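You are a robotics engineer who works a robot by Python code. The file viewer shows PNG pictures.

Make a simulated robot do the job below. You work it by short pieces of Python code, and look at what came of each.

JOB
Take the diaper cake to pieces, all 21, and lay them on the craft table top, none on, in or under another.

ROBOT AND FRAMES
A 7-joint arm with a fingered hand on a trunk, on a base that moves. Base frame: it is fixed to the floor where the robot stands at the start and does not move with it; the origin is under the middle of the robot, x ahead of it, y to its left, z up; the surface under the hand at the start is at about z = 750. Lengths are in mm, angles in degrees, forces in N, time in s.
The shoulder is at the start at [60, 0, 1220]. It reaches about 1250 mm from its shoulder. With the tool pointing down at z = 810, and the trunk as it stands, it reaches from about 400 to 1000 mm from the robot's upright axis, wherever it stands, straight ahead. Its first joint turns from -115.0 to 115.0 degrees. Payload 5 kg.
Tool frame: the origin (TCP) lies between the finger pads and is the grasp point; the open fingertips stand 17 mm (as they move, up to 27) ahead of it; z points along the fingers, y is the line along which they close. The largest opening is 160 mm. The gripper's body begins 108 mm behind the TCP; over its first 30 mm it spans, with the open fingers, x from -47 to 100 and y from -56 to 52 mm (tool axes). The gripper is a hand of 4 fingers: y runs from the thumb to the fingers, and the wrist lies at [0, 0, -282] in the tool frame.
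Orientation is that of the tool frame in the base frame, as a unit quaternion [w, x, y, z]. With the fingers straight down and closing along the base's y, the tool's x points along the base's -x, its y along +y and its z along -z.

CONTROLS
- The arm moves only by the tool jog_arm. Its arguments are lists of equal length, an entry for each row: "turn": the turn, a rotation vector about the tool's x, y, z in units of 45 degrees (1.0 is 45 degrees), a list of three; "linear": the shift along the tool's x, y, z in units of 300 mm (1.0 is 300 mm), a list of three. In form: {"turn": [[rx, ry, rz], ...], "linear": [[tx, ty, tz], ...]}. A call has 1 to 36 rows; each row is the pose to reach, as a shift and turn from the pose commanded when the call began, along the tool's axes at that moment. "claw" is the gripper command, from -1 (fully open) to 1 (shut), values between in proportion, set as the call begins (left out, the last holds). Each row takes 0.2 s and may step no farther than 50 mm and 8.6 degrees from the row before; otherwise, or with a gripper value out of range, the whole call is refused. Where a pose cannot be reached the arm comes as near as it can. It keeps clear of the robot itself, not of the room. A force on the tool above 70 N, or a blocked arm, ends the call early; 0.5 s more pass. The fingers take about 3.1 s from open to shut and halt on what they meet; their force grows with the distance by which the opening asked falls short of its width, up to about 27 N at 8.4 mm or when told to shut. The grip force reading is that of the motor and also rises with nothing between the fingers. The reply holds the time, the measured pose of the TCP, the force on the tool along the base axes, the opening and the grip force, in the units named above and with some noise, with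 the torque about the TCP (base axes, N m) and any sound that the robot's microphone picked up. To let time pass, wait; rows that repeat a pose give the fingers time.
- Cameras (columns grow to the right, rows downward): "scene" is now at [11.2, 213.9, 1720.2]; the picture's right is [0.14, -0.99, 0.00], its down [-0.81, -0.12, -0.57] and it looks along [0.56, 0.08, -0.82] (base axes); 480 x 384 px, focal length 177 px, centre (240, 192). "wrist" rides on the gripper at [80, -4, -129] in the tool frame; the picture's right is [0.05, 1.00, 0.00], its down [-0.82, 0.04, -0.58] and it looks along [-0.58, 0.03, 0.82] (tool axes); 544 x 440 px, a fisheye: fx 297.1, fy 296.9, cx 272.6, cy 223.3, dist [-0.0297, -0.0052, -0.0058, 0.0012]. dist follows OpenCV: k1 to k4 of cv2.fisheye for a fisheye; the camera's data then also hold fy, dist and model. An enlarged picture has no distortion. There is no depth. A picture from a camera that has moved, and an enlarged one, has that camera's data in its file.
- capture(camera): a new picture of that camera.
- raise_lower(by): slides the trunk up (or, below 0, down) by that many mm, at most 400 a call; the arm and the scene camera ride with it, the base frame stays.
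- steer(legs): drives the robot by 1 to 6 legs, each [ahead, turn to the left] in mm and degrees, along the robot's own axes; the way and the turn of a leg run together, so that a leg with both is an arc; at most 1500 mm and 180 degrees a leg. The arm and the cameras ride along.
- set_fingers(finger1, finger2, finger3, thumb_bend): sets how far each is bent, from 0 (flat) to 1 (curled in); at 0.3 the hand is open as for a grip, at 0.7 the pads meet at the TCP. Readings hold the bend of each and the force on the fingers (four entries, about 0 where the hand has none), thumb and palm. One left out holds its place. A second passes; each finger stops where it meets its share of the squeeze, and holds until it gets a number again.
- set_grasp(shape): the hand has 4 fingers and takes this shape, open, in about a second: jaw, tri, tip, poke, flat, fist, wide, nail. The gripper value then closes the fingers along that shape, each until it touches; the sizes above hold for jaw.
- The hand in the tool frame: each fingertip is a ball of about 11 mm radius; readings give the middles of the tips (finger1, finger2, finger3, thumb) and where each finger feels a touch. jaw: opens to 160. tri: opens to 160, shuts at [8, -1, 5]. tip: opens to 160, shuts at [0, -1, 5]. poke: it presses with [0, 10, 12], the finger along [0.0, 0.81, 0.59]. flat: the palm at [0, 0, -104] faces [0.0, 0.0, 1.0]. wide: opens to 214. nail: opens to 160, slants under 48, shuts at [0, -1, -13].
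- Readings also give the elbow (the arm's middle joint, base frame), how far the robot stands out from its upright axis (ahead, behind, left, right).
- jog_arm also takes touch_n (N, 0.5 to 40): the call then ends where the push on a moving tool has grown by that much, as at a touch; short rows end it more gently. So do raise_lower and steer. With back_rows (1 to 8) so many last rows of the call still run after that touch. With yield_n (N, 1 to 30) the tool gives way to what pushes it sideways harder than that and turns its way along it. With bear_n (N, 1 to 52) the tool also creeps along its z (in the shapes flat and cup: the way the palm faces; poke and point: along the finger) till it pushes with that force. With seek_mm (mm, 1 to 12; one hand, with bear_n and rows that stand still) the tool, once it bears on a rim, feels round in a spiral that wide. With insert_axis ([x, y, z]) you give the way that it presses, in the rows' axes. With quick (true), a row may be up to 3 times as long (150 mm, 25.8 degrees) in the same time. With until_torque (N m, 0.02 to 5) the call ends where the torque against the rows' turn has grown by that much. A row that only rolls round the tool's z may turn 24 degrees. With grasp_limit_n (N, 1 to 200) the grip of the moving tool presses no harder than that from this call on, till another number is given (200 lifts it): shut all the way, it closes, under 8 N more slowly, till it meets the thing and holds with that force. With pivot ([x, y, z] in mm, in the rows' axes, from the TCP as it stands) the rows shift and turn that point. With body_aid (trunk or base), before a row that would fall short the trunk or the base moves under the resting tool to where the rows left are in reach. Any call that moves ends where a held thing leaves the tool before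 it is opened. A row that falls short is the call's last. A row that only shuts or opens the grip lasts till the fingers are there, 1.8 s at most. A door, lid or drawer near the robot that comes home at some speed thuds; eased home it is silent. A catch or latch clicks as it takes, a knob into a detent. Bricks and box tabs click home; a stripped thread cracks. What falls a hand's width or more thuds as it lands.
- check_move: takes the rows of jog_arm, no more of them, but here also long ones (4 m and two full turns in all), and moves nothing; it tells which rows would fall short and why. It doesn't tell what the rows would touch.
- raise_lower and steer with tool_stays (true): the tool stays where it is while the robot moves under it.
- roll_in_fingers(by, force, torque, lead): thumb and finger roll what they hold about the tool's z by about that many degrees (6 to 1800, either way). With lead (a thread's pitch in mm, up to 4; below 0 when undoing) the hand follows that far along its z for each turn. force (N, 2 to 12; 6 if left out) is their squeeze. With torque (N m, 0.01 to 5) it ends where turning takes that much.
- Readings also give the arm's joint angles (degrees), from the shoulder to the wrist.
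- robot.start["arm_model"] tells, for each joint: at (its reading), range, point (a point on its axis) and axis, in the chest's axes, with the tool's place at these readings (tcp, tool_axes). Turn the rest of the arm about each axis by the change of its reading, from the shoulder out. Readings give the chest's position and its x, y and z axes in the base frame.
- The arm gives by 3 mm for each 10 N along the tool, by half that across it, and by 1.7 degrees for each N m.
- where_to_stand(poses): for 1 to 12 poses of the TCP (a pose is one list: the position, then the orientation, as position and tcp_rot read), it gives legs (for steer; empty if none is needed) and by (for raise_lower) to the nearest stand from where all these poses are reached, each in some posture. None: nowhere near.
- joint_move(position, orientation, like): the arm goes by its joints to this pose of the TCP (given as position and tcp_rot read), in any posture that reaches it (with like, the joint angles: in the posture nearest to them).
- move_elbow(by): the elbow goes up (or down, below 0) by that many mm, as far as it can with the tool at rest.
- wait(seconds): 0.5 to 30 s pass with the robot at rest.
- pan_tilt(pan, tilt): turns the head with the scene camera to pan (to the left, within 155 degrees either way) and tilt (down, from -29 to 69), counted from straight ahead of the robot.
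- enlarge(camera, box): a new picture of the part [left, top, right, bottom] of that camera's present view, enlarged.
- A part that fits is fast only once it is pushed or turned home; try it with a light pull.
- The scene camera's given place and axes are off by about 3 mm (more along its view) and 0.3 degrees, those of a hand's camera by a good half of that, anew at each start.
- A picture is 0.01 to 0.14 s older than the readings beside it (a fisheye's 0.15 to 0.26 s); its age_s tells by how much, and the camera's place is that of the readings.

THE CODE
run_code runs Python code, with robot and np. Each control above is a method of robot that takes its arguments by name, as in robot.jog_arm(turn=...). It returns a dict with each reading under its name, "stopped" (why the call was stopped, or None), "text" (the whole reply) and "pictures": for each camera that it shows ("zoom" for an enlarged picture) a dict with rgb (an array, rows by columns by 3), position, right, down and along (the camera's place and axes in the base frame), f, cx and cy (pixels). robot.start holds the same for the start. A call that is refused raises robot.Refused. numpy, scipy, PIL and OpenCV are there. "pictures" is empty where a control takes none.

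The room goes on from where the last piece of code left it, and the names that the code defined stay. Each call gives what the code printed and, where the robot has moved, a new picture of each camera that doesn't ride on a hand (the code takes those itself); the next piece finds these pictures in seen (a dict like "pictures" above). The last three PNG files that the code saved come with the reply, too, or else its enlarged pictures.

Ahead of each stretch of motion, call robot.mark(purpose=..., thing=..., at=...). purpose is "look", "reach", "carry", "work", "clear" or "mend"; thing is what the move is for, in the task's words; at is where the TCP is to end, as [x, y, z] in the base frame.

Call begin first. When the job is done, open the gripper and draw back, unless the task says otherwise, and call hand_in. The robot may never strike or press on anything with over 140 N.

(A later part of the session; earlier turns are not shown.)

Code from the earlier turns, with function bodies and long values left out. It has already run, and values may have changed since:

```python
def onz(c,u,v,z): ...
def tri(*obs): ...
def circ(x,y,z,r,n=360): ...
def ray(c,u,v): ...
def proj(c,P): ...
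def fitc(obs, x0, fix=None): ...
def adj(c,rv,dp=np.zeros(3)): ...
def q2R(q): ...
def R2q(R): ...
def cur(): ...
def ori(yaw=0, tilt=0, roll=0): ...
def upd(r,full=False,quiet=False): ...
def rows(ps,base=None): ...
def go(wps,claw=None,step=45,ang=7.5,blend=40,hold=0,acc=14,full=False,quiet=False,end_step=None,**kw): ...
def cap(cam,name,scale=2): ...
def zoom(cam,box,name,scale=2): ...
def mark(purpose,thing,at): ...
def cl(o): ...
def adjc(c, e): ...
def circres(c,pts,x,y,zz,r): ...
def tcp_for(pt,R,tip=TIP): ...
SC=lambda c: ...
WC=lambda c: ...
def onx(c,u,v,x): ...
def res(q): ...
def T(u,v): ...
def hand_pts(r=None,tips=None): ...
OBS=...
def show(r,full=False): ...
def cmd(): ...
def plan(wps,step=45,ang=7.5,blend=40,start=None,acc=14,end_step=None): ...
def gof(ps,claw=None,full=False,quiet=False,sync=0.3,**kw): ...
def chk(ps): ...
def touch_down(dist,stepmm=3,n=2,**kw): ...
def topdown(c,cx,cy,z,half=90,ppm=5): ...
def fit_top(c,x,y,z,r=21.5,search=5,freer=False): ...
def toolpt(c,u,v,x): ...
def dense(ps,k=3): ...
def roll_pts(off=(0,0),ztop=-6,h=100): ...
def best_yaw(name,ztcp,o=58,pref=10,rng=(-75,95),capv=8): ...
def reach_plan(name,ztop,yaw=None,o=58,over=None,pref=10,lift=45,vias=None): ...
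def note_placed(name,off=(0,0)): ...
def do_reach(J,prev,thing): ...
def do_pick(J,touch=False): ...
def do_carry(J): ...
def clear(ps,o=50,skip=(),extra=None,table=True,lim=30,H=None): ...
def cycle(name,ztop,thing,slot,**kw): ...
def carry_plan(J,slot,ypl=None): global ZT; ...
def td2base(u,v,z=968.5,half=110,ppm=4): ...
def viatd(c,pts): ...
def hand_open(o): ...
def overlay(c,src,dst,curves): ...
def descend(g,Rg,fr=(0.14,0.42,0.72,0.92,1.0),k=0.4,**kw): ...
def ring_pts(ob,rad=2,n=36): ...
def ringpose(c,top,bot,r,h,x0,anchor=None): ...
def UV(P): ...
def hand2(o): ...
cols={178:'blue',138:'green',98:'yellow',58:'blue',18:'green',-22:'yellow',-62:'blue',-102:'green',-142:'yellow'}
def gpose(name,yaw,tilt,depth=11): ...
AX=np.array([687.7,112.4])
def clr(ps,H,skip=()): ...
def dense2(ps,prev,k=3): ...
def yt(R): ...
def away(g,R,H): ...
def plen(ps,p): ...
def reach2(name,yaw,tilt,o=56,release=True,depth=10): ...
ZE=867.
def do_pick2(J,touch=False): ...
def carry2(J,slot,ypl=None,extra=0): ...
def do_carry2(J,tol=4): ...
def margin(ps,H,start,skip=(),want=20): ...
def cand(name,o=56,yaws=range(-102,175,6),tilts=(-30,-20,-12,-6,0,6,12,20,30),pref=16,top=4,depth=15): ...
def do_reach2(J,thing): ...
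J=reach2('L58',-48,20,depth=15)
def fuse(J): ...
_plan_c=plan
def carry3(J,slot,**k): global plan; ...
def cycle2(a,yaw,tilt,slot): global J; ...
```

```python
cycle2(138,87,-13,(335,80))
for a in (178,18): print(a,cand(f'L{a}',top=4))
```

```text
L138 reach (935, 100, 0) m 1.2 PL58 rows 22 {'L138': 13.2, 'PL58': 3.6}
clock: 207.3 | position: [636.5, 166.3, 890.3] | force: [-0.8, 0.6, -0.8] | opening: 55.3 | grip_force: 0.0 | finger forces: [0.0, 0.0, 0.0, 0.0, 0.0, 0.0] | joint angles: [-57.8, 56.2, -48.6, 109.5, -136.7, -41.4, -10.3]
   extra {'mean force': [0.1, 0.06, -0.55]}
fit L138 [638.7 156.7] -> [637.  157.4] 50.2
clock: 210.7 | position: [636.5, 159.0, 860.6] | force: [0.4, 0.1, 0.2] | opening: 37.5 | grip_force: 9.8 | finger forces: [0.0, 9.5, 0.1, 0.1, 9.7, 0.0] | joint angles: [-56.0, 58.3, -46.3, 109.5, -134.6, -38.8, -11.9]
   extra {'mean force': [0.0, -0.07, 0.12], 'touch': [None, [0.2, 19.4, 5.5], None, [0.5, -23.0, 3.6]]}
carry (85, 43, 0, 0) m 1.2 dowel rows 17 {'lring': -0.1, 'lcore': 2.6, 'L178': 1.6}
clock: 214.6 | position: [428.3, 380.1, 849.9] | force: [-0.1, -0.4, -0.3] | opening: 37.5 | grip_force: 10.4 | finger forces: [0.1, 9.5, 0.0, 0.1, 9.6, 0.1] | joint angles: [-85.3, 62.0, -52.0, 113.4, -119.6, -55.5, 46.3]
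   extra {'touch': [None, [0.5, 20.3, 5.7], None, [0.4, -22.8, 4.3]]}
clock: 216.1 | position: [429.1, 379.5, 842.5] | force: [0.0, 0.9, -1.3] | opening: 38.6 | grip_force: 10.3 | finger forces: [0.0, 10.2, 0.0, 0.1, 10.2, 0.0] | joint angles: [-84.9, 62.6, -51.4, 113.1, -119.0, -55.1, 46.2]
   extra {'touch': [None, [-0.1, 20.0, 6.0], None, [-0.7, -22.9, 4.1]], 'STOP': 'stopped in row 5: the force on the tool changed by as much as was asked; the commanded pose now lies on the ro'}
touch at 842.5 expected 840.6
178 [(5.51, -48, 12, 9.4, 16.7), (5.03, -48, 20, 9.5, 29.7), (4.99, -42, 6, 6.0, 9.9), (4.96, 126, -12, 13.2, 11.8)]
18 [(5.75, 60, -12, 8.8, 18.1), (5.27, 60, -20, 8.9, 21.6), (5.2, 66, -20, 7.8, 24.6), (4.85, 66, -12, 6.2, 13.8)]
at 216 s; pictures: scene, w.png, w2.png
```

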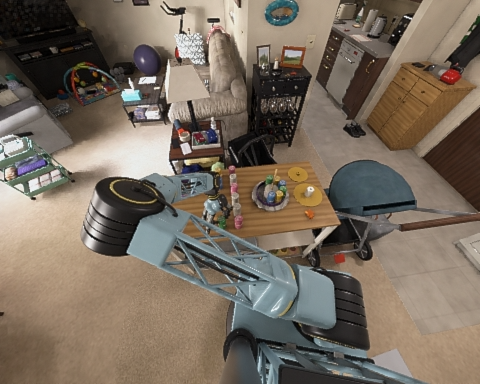

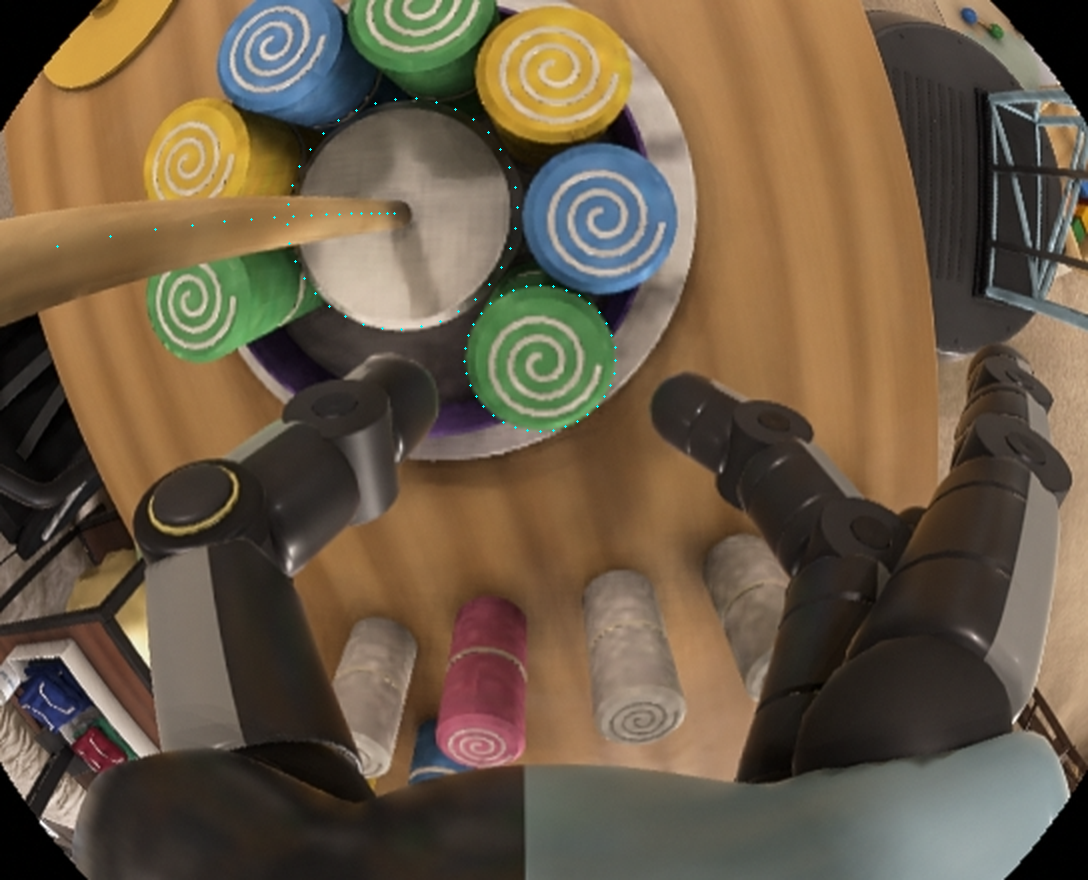

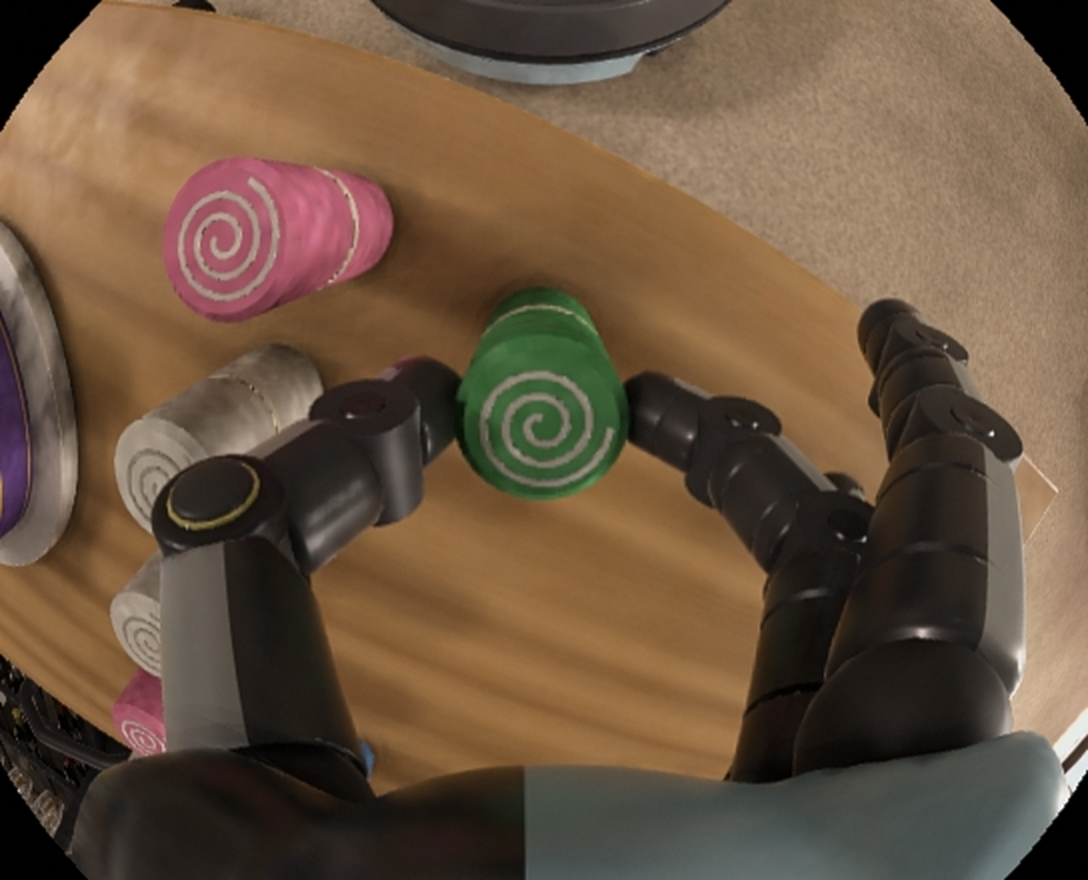

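```python
cycle2(18,60,-13,(335,153))
for a in (178,-22): print(a,cand(f'L{a}',top=4))
```

```text
L18 reach (935, 25, 0) m 1.2 PL138 rows 18 {'L18': 11.6, 'PL138': 5.0}
clock: 220.8 | position: [756.4, 138.9, 890.7] | force: [-0.6, -0.4, -0.2] | opening: 55.8 | grip_force: 0.0 | finger forces: [0.0, 0.0, 0.0, 0.1, 0.1, 0.0] | joint angles: [-47.8, 67.7, -54.6, 87.2, -133.3, -60.8, 13.4]
   extra {'mean force': [-0.22, -0.08, -0.93]}
fit L18 [751.  131.4] -> [749.8 130.1] 54.9
clock: 224.2 | position: [750.3, 132.4, 859.3] | force: [-0.2, 0.8, -0.2] | opening: 39.0 | grip_force: 10.0 | finger forces: [0.0, 8.8, 0.0, 0.0, 8.8, 0.1] | joint angles: [-47.3, 69.4, -53.2, 88.2, -131.7, -58.3, 12.3]
   extra {'mean force': [-0.09, -0.09, -0.11], 'touch': [None, [-0.2, 20.7, 6.6], None, [-0.3, -21.5, 4.2]]}
carry (85, 43, 0, 0) m 1.1 lcore rows 19 {'lring': 3.5, 'lcore': 0.2, 'L-22': 1.2}
clock: 228.5 | position: [497.5, 401.4, 847.8] | force: [0.6, -0.1, -0.2] | opening: 39.0 | grip_force: 9.8 | finger forces: [0.0, 8.8, 0.1, 0.0, 8.8, 0.0] | joint angles: [-79.7, 65.9, -53.1, 103.1, -121.8, -60.6, 48.4]
   extra {'touch': [None, [-0.1, 21.2, 6.8], None, [0.1, -21.7, 4.4]]}
clock: 229.9 | position: [499.2, 401.0, 841.4] | force: [-0.1, -0.5, 2.5] | opening: 39.0 | grip_force: 9.8 | finger forces: [0.0, 9.4, 0.0, 0.1, 9.5, 0.0] | joint angles: [-79.5, 66.4, -52.7, 102.8, -121.3, -60.2, 48.3]
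   extra {'touch': [None, [-0.2, 21.1, 6.1], None, [-0.4, -21.5, 3.8]], 'STOP': 'stopped in row 5: the force on the tool changed by as much as was asked; the commanded pose now lies on the ro'}
touch at 841.4 expected 839.3
178 [(5.51, -48, 12, 9.4, 16.7), (5.44, -54, 12, 12.5, 11.5), (5.03, -48, 20, 9.5, 29.7), (4.99, -42, 6, 6.0, 9.9)]
-22 [(6.18, 24, -12, 9.4, 15.2), (5.7, 24, -20, 9.5, 23.8), (5.63, 30, -12, 12.5, 10.0), (5.63, 30, -20, 12.7, 21.0)]
at 230 s; pictures: scene, w.png, w2.png
```

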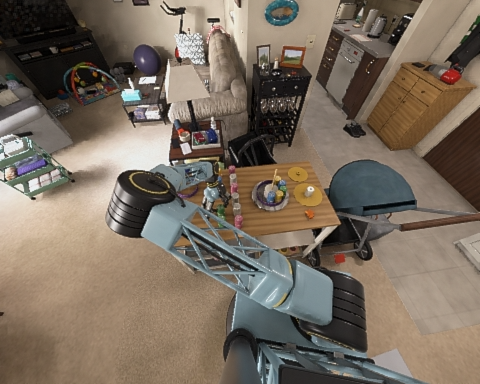

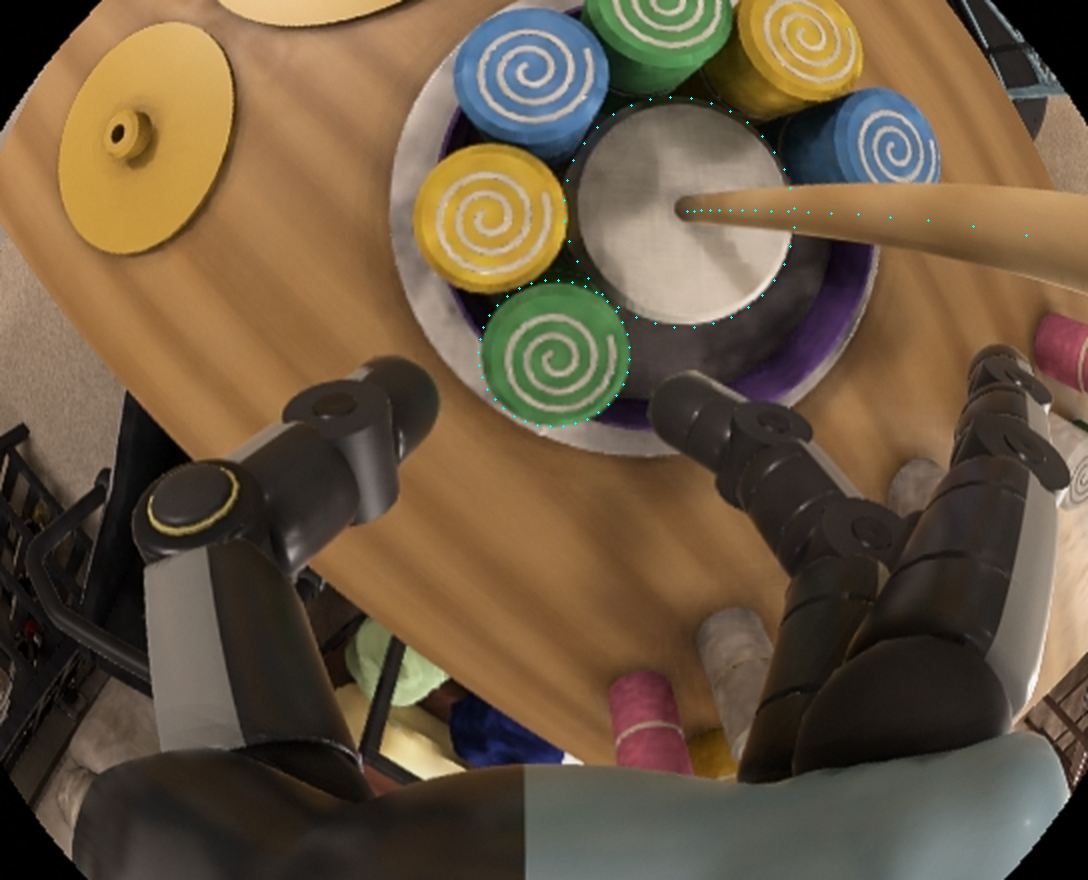

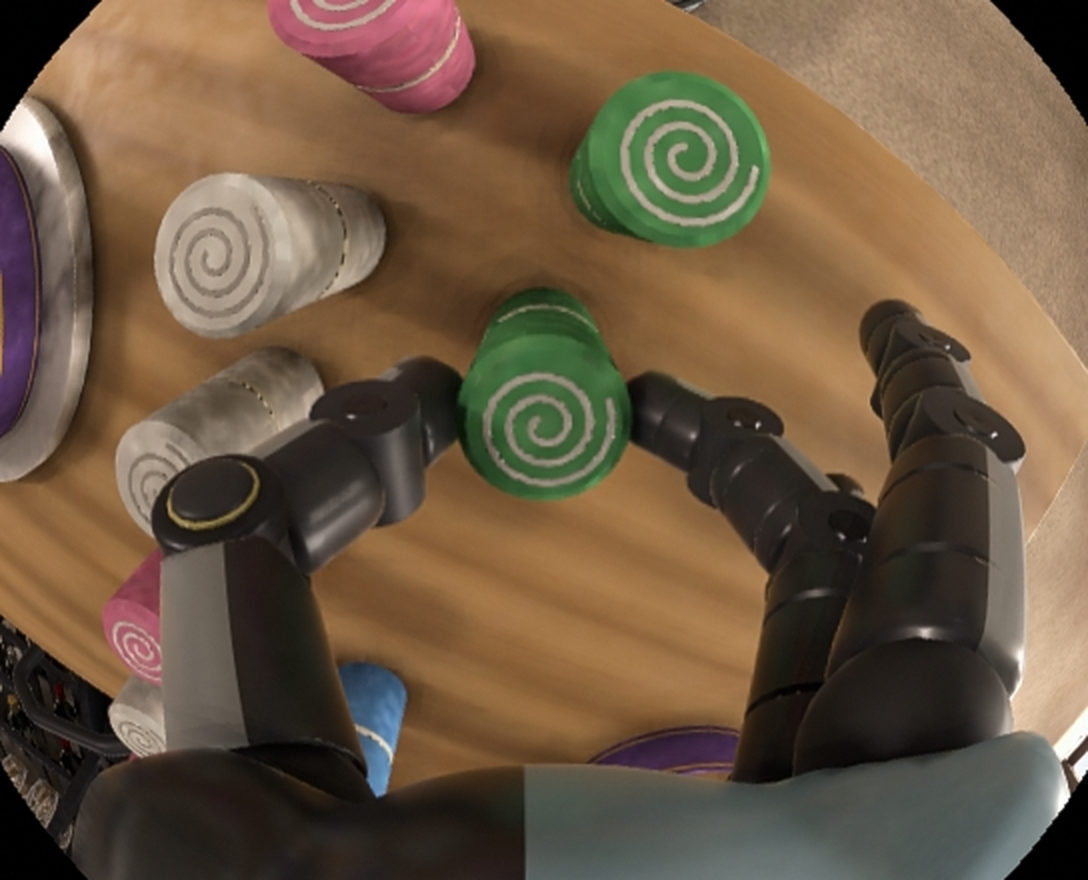

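```python
for a in cols:
    if f'L{a}' in OBS: o_=OBS[f'L{a}']; OBS[f'L{a}']=(o_[0],o_[1],22,769.5,870)
cycle2(-22,25,-14,(335,226))
for a in (178,-62): print(a,cand(f'L{a}',top=4))
```

```text
L-22 reach (935, 25, 0) m 1.2 PL18 rows 18 {'L-22': 13.0, 'PL18': 5.7}
clock: 234.6 | position: [756.9, 91.0, 891.5] | force: [-0.5, -0.3, 0.0] | opening: 56.6 | grip_force: 0.0 | finger forces: [0.0, 0.0, 0.0, 0.0, 0.0, 0.0] | joint angles: [-42.3, 71.0, -58.4, 84.1, -126.9, -71.4, 39.3]
   extra {'mean force': [0.1, -0.38, -0.13]}
fit L-22 [748.2  85.8] -> [747.2  86. ] 57.9
clock: 238.1 | position: [747.8, 86.9, 861.1] | force: [-0.8, 0.1, 0.1] | opening: 38.7 | grip_force: 10.5 | finger forces: [0.0, 9.5, 0.1, 0.0, 9.7, 0.0] | joint angles: [-42.3, 72.6, -57.2, 85.6, -125.3, -69.0, 38.6]
   extra {'mean force': [0.09, 0.05, 0.04], 'touch': [None, [-0.9, 20.1, 5.7], None, [0.1, -24.5, 3.7]]}
carry (85, 43, -1, 130) m 1.2 lring rows 20 {'lring': 3.0, 'lcore': 1.4, 'L-62': 1.1}
clock: 242.5 | position: [568.2, 422.5, 850.1] | force: [-0.7, -0.7, -0.6] | opening: 38.9 | grip_force: 10.0 | finger forces: [0.0, 9.1, 0.0, 0.0, 9.2, 0.1] | joint angles: [-73.1, 70.7, -55.3, 91.2, -119.8, -69.5, 63.3]
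   extra {'touch': [None, [-1.4, 20.2, 6.2], None, [-0.8, -23.1, 4.2]]}
clock: 244.0 | position: [569.7, 423.0, 842.6] | force: [-0.9, -0.7, 0.9] | opening: 39.4 | grip_force: 9.9 | finger forces: [0.0, 9.3, 0.0, 0.0, 9.7, 0.0] | joint angles: [-72.8, 71.2, -54.9, 91.2, -119.3, -68.9, 62.9]
   extra {'touch': [None, [-1.4, 19.7, 5.3], None, [-0.6, -22.9, 3.2]], 'STOP': 'stopped in row 5: the force on the tool changed by as much as was asked; the commanded pose now lies on the ro'}
touch at 842.6 expected 842.2
178 [(5.51, -48, 12, 9.4, 16.7), (5.44, -54, 12, 12.5, 11.5), (5.03, -48, 20, 9.5, 29.7), (4.99, -42, 6, 6.0, 9.9)]
-62 [(5.94, -12, -12, 12.5, 13.1), (5.87, -18, -12, 9.3, 18.4), (5.54, -6, -20, 15.7, 17.2), (5.46, -12, -20, 12.6, 24.2)]
at 244 s; pictures: scene, w.png, w2.png
```

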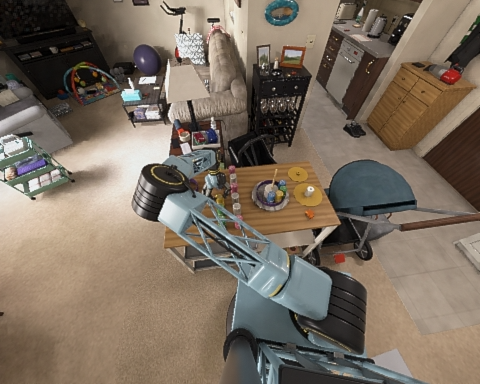

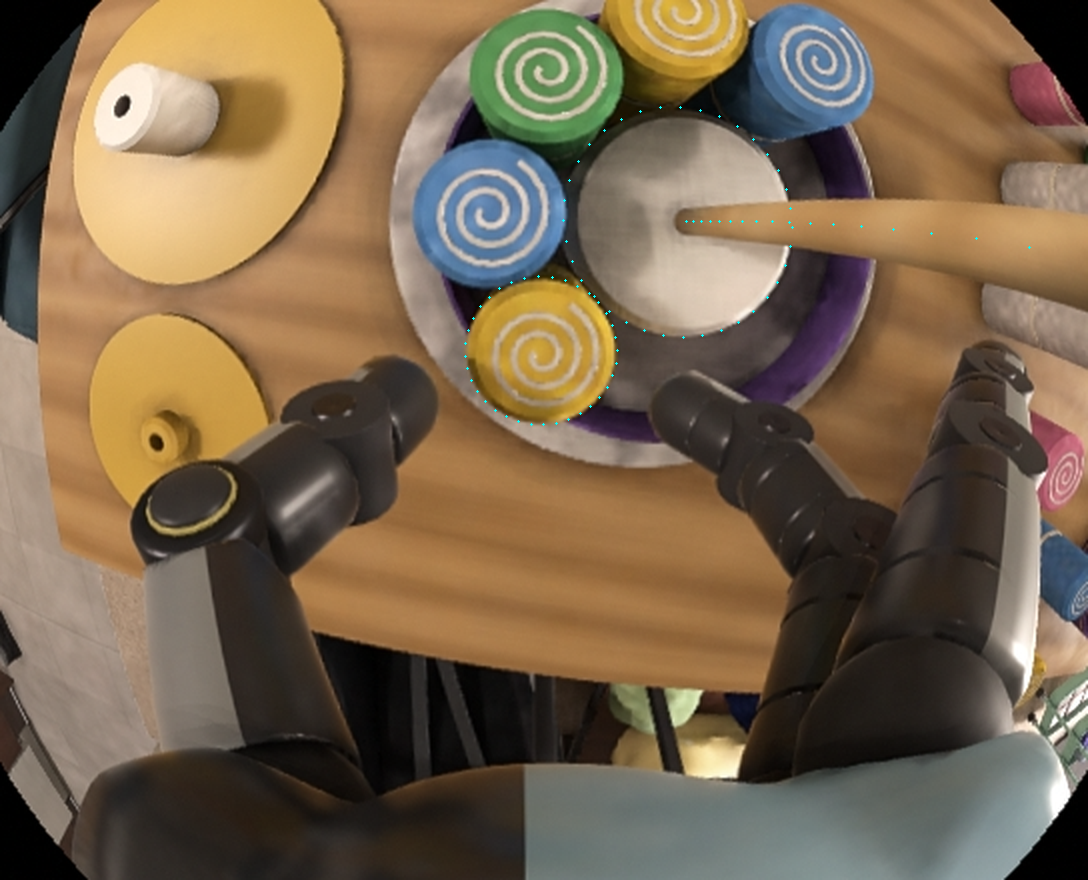

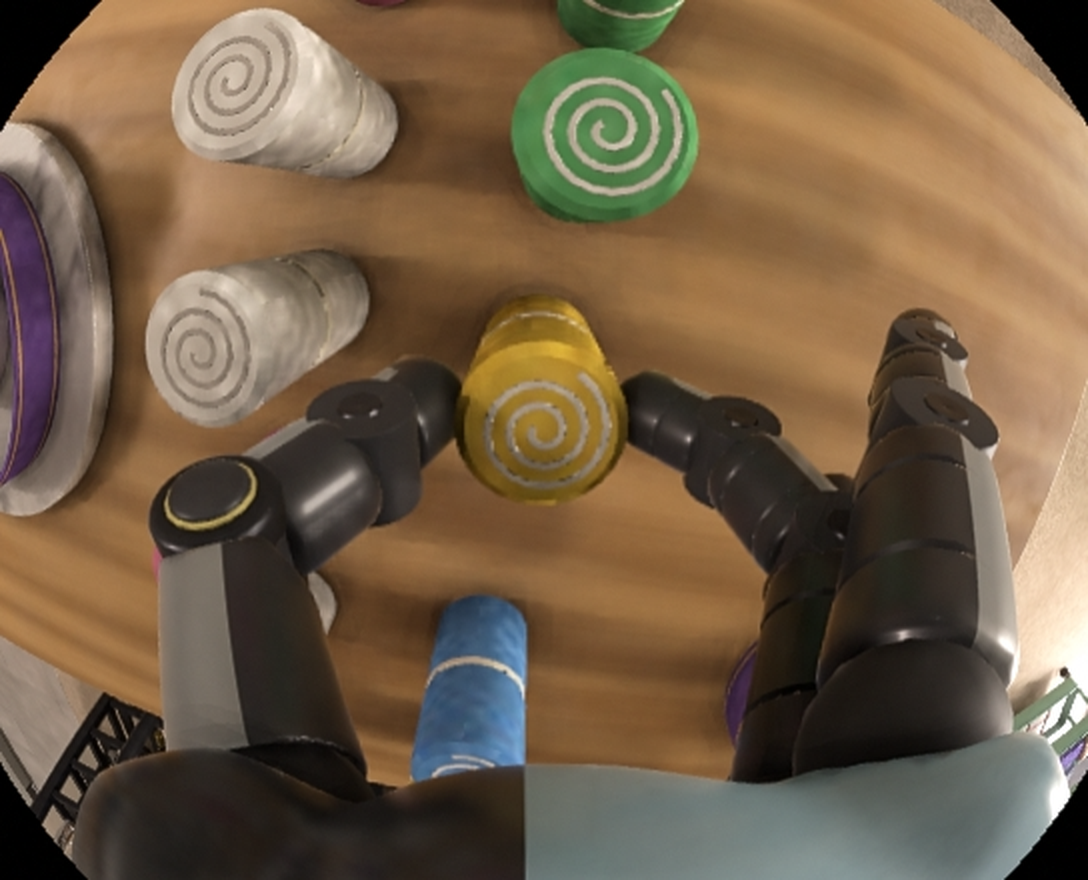

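```python
cycle2(178,-49,13,(335,299))
for a in (-142,-62): print(a,cand(f'L{a}',top=4))
```

```text
L178 reach (935, 60, 0) m 1.1 PL-22 rows 19 {'PU118': 11.5, 'L178': 12.7, 'PL-22': 5.1}
clock: 248.8 | position: [615.8, 122.3, 889.3] | force: [-0.4, 0.1, -0.2] | opening: 56.3 | grip_force: 0.0 | finger forces: [0.0, 0.0, 0.0, 0.0, 0.0, 0.0] | joint angles: [-70.4, 70.2, -69.3, 121.6, -98.5, -49.6, 93.9]
   extra {'mean force': [0.35, 0.11, -0.16]}
fit L178 [621.5 114.6] -> [620.  115.1] 41.8
clock: 252.3 | position: [621.9, 115.6, 861.0] | force: [0.7, 0.1, 0.0] | opening: 40.4 | grip_force: 10.5 | finger forces: [0.0, 8.6, 0.0, 0.0, 8.6, 0.0] | joint angles: [-68.5, 72.5, -66.7, 120.6, -94.9, -48.5, 91.9]
   extra {'mean force': [-0.12, 0.04, 0.02], 'touch': [None, [-0.8, 21.3, 5.8], None, [0.8, -22.0, 2.8]]}
carry (85, 43, 0, 0) m 1.2 lcore rows 18 {'lring': -0.5, 'lcore': 3.0, 'L-142': 3.3}
clock: 256.4 | position: [639.9, 442.8, 853.0] | force: [0.1, 0.0, 0.2] | opening: 40.6 | grip_force: 10.3 | finger forces: [0.0, 8.5, 0.0, 0.1, 8.6, 0.1] | joint angles: [-82.1, 73.7, -62.7, 99.1, -102.5, -48.2, 84.6]
   extra {'touch': [None, [-2.0, 21.5, 5.7], None, [1.3, -21.7, 3.0]]}
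clock: 257.9 | position: [640.4, 442.7, 842.8] | force: [-0.2, -0.5, -0.8] | opening: 40.6 | grip_force: 10.1 | finger forces: [0.1, 8.6, 0.0, 0.0, 8.6, 0.2] | joint angles: [-81.7, 74.2, -62.0, 98.8, -101.8, -47.7, 84.2]
   extra {'touch': [None, [-1.0, 21.7, 5.5], None, [1.2, -22.0, 3.8]], 'STOP': 'stopped in row 5: the force on the tool changed by as much as was asked; the commanded pose now lies on the ro'}
touch at 842.8 expected 842.9
-142 [(6.02, -6, 12, 8.3, 19.1), (5.94, -12, 12, 11.5, 13.8), (5.54, -6, 20, 8.4, 32.3), (5.46, -12, 20, 11.6, 25.3)]
-62 [(5.94, -12, -12, 12.5, 13.1), (5.87, -18, -12, 9.3, 18.4), (5.54, -6, -20, 15.7, 17.2), (5.46, -12, -20, 12.6, 24.2)]
at 258 s; pictures: scene, w.png, w2.png
```

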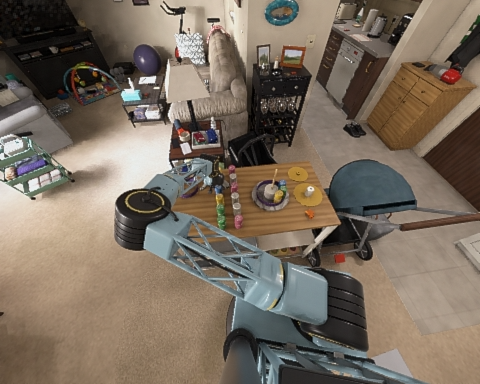

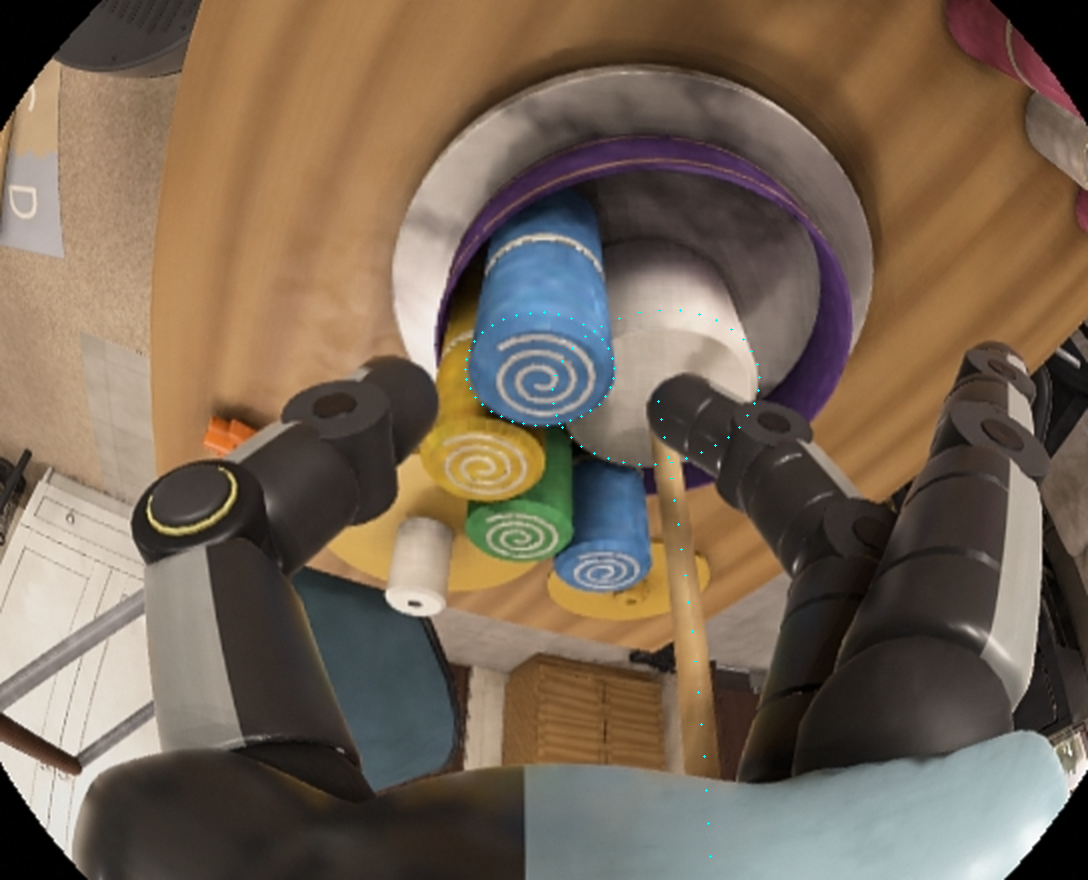

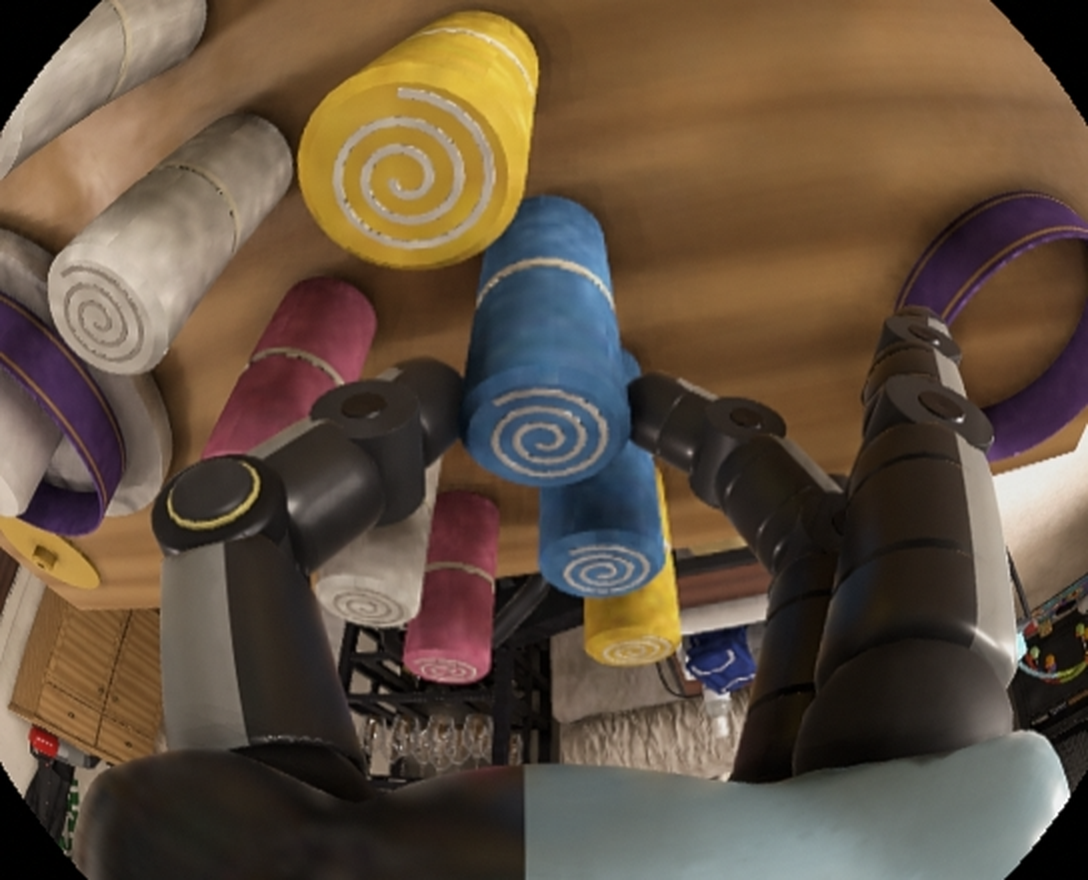

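```python
cycle2(-142,-7,13,(242,446))
for a in (-102,-62): print(a,cand(f'L{a}',top=4))
```

```text
L-142 reach (935, 25, 0) m 1.2 PL178 rows 17 {'L-142': 12.7, 'PL178': 5.5}
clock: 262.4 | position: [624.4, 76.3, 890.7] | force: [-0.6, -0.1, 0.0] | opening: 55.8 | grip_force: 0.0 | finger forces: [0.1, 0.1, 0.1, 0.0, 0.0, 0.0] | joint angles: [-59.9, 62.1, -63.4, 126.3, -86.5, -45.8, 31.9]
   extra {'mean force': [0.39, -0.12, -0.52]}
fit L-142 [635.   71.4] -> [632.7  71.1] 40.0
clock: 265.0 | position: [633.6, 72.0, 858.8] | force: [0.0, -0.4, 0.1] | opening: 39.2 | grip_force: 10.1 | finger forces: [0.0, 7.0, 0.1, 0.0, 7.0, 0.0] | joint angles: [-57.5, 64.8, -60.3, 124.7, -82.6, -45.1, 29.6]
   extra {'mean force': [0.12, 0.14, 0.05], 'touch': [None, [1.1, 21.1, 6.0], None, [-0.7, -22.0, 4.5]]}
carry (85, 43, 0, 0) m 0.8 lcore rows 22 {'lring': -0.4, 'lcore': 2.8, 'L-102': 3.3}
clock: 269.8 | position: [754.2, 570.9, 851.9] | force: [0.3, -0.3, 0.0] | opening: 38.8 | grip_force: 9.9 | finger forces: [0.0, 9.3, 0.1, 0.0, 9.3, 0.1] | joint angles: [-70.6, 83.6, -66.6, 64.4, -110.7, -59.4, 107.2]
   extra {'touch': [None, [1.2, 21.6, 6.2], None, [-1.0, -21.2, 3.5]]}
clock: 271.4 | position: [753.7, 571.2, 841.5] | force: [0.0, 0.3, -0.6] | opening: 38.8 | grip_force: 10.2 | finger forces: [0.1, 9.4, 0.0, 0.0, 9.4, 0.0] | joint angles: [-70.5, 84.3, -66.3, 64.0, -110.4, -58.9, 107.3]
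   extra {'touch': [None, [1.7, 22.4, 5.6], None, [-0.5, -21.8, 3.7]], 'STOP': 'stopped in row 6: the force on the tool changed by as much as was asked; the commanded pose now lies on the ro'}
touch at 841.5 expected 842.3
-102 [(6.18, 24, 12, 13.8, 11.0), (6.11, 30, 12, 10.7, 16.2), (6.04, 36, 12, 7.5, 21.6), (5.78, 18, 20, 16.1, 14.4)]
-62 [(5.94, -12, -12, 12.5, 13.1), (5.87, -18, -12, 9.3, 18.4), (5.54, -6, -20, 15.7, 17.2), (5.46, -12, -20, 12.6, 24.2)]
at 271 s; pictures: scene, w.png, w2.png
```

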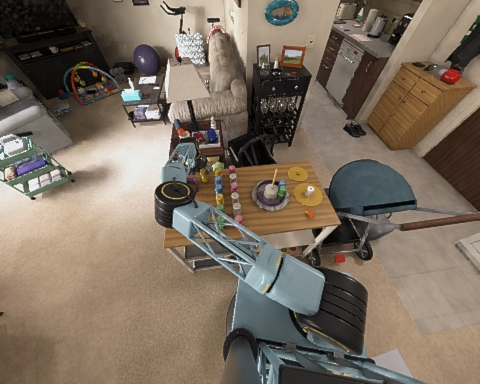

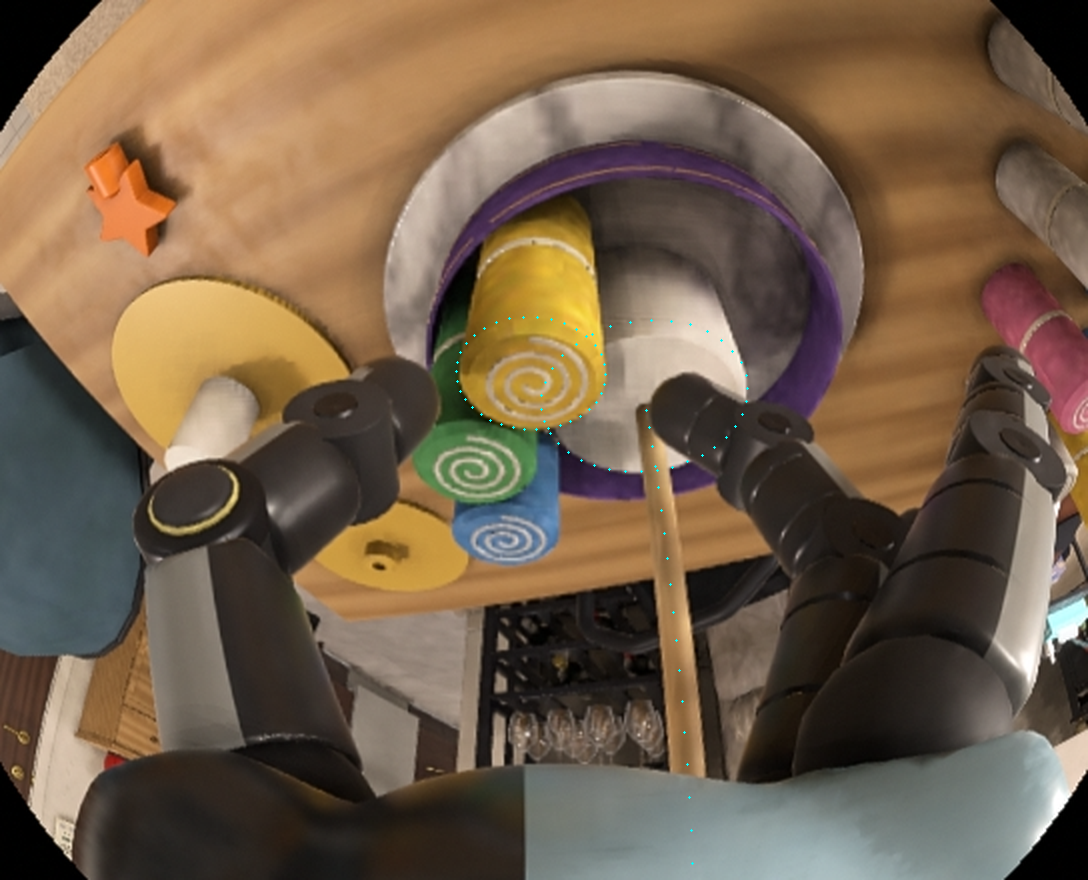

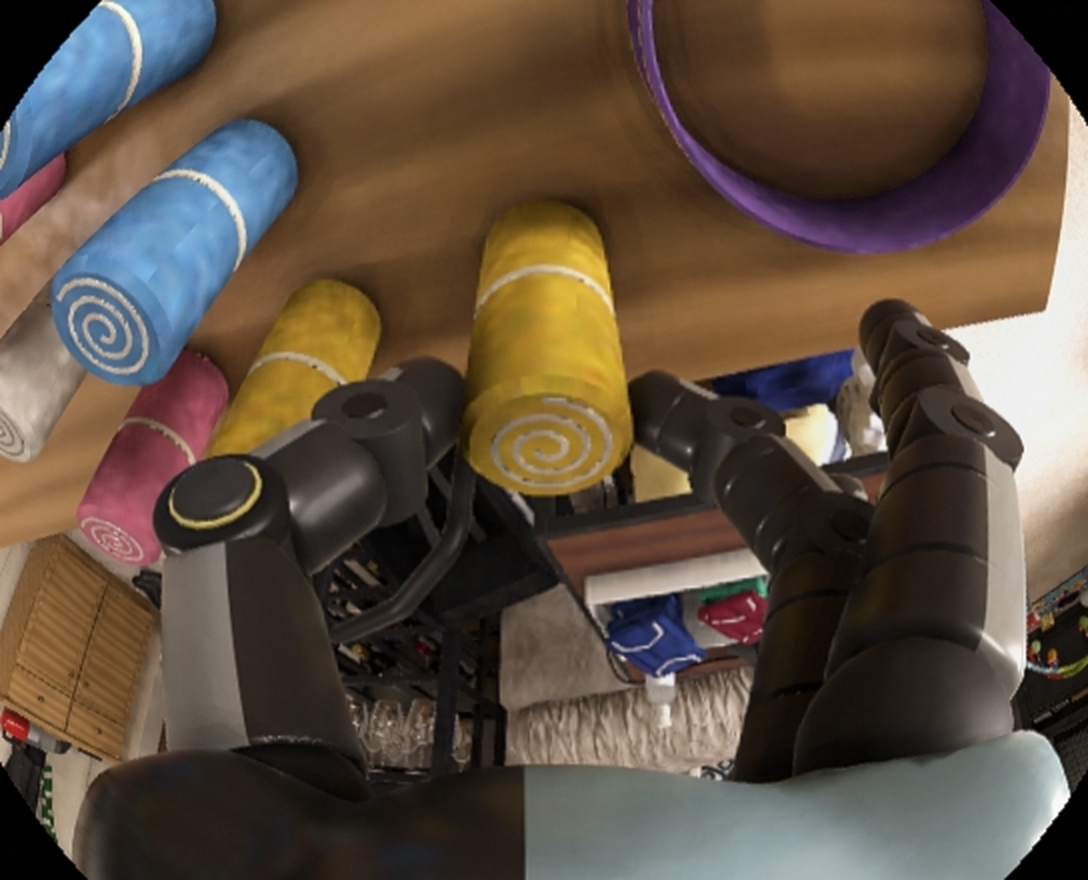

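```python
cycle2(-102,30,13,(242,372))
for a in (-62,): print(a,cand(f'L{a}',top=6))
```

```text
L-102 reach (935, 25, -1) m 1.2 PL-142 rows 22 {'L-102': 13.1, 'PL-142': 5.3}
clock: 277.1 | position: [664.0, 44.3, 890.5] | force: [0.9, 0.0, 0.7] | opening: 55.5 | grip_force: 0.0 | finger forces: [0.0, 0.1, 0.1, 0.0, 0.0, 0.1] | joint angles: [-47.8, 60.1, -59.7, 120.7, -88.7, -51.9, -9.7]
   extra {'mean force': [0.26, -0.24, -0.55]}
fit L-102 [673.   46.9] -> [671.   45.7] 29.1
clock: 280.4 | position: [670.6, 46.0, 859.2] | force: [0.1, 0.5, -0.3] | opening: 38.6 | grip_force: 9.9 | finger forces: [0.1, 8.7, 0.0, 0.1, 8.7, 0.0] | joint angles: [-46.2, 62.7, -57.1, 119.0, -85.9, -51.1, -10.8]
   extra {'mean force': [-0.14, -0.14, 0.08], 'touch': [None, [-1.0, 21.6, 7.5], None, [0.8, -21.3, 4.0]]}
carry (85, 43, 1, 130) m 1.1 lcore rows 24 {'lring': 0.3, 'lcore': 2.9, 'L-62': 2.8}
clock: 285.7 | position: [682.4, 547.8, 852.0] | force: [0.2, -0.5, -0.6] | opening: 38.3 | grip_force: 10.4 | finger forces: [0.1, 8.7, 0.1, 0.1, 8.7, 0.1] | joint angles: [-76.2, 74.9, -59.4, 83.8, -102.8, -51.4, 57.1]
   extra {'touch': [None, [-1.1, 21.1, 7.0], None, [1.0, -22.2, 3.7]]}
clock: 287.2 | position: [683.1, 549.4, 841.2] | force: [0.0, 0.6, 1.8] | opening: 38.2 | grip_force: 9.8 | finger forces: [0.1, 9.1, 0.0, 0.1, 8.9, 0.1] | joint angles: [-75.9, 75.6, -58.9, 83.4, -102.3, -50.9, 57.0]
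   extra {'touch': [None, [-1.1, 20.9, 7.2], None, [0.6, -21.4, 4.3]], 'STOP': 'stopped in row 5: the force on the tool changed by as much as was asked; the commanded pose now lies on the ro'}
touch at 841.2 expected 842.4
-62 [(6.16, -24, -6, 17.5, 11.5), (5.94, -12, -12, 16.0, 13.1), (5.9, 108, 0, 26.9, 12.7), (5.9, 78, 6, 17.5, 11.4), (5.87, -18, -12, 16.5, 18.4), (5.82, 114, 0, 29.2, 12.5)]
at 287 s; pictures: scene, w.png, w2.png
```

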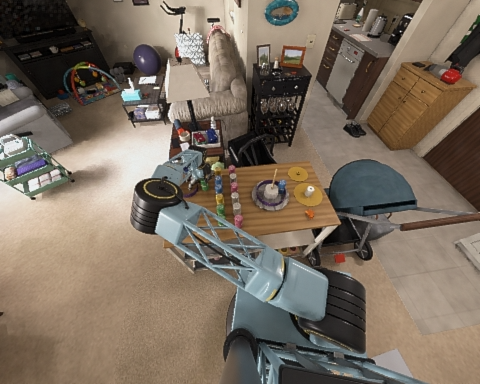

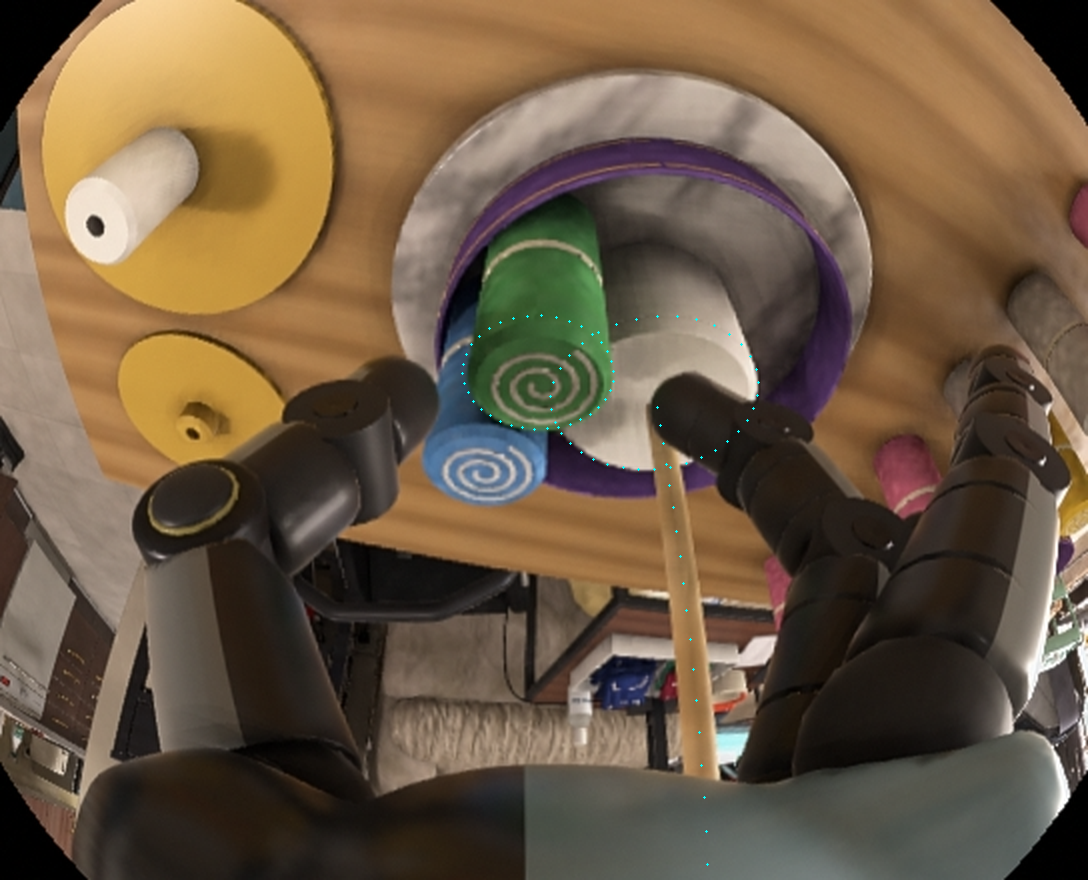

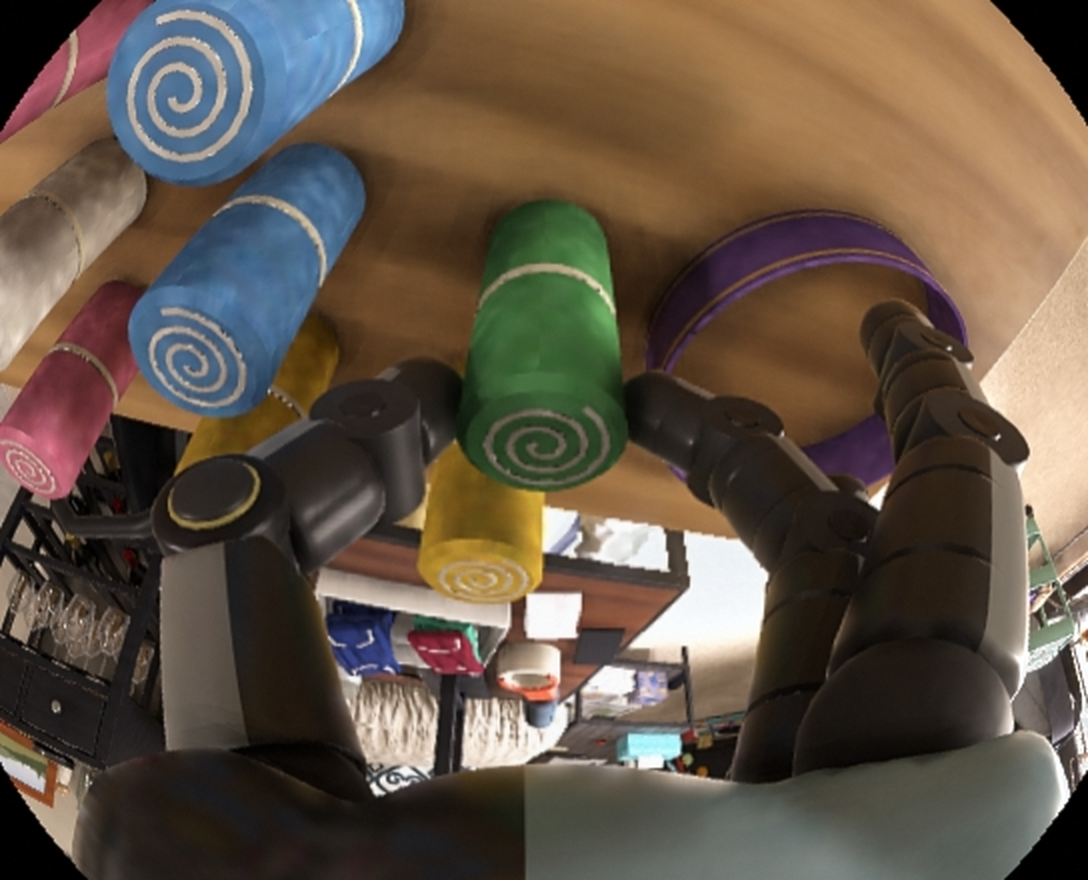

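```python
cycle2(-62,-15,-12,(242,299))
s13=zoom('scene',[245,163,300,216],'s.png')
```

```text
L-62 reach (935, 60, 0) m 1.2 PL-102 rows 21 {'L-62': 13.1, 'PL58': 5.4, 'PL-102': 5.5}
clock: 292.6 | position: [726.5, 51.8, 891.1] | force: [0.3, -0.1, -0.2] | opening: 56.7 | grip_force: 0.1 | finger forces: [0.1, 0.1, 0.0, 0.0, 0.0, 0.1] | joint angles: [-42.1, 72.8, -65.0, 92.6, -113.5, -76.1, 64.0]
   extra {'mean force': [0.18, 0.21, -0.02]}
fit L-62 [718.2  52.7] -> [717.   51.5] 49.7
clock: 296.2 | position: [719.5, 51.9, 860.3] | force: [-0.9, -0.8, 0.5] | opening: 39.2 | grip_force: 10.1 | finger forces: [0.0, 8.6, 0.0, 0.1, 8.7, 0.1] | joint angles: [-42.0, 74.6, -63.2, 93.3, -111.8, -74.1, 63.2]
   extra {'mean force': [-0.02, 0.09, -0.06], 'touch': [None, [0.2, 20.7, 6.6], None, [-0.9, -21.3, 3.8]]}
carry (85, 43, -1, 130) m 1.2 lcore rows 24 {'lring': 0.5, 'lcore': 3.4}
clock: 301.4 | position: [616.5, 531.9, 849.3] | force: [0.6, 0.2, -1.3] | opening: 39.2 | grip_force: 9.4 | finger forces: [0.1, 8.5, 0.1, 0.0, 8.6, 0.0] | joint angles: [-71.1, 77.3, -59.8, 75.0, -109.9, -77.1, 98.8]
   extra {'touch': [None, [0.8, 21.5, 6.3], None, [-0.2, -22.3, 4.2]]}
clock: 303.1 | position: [616.9, 533.2, 841.4] | force: [0.1, 0.2, 1.1] | opening: 39.2 | grip_force: 9.8 | finger forces: [0.1, 8.9, 0.1, 0.1, 8.7, 0.0] | joint angles: [-71.0, 77.9, -59.5, 74.7, -109.6, -76.7, 98.9]
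   extra {'touch': [None, [0.3, 22.1, 6.5], None, [-0.2, -21.4, 3.8]], 'STOP': 'stopped in row 5: the force on the tool changed by as much as was asked; the commanded pose now lies on the ro'}
touch at 841.4 expected 842.7
at 303 s; pictures: scene, w.png, w2.png, s.png
```

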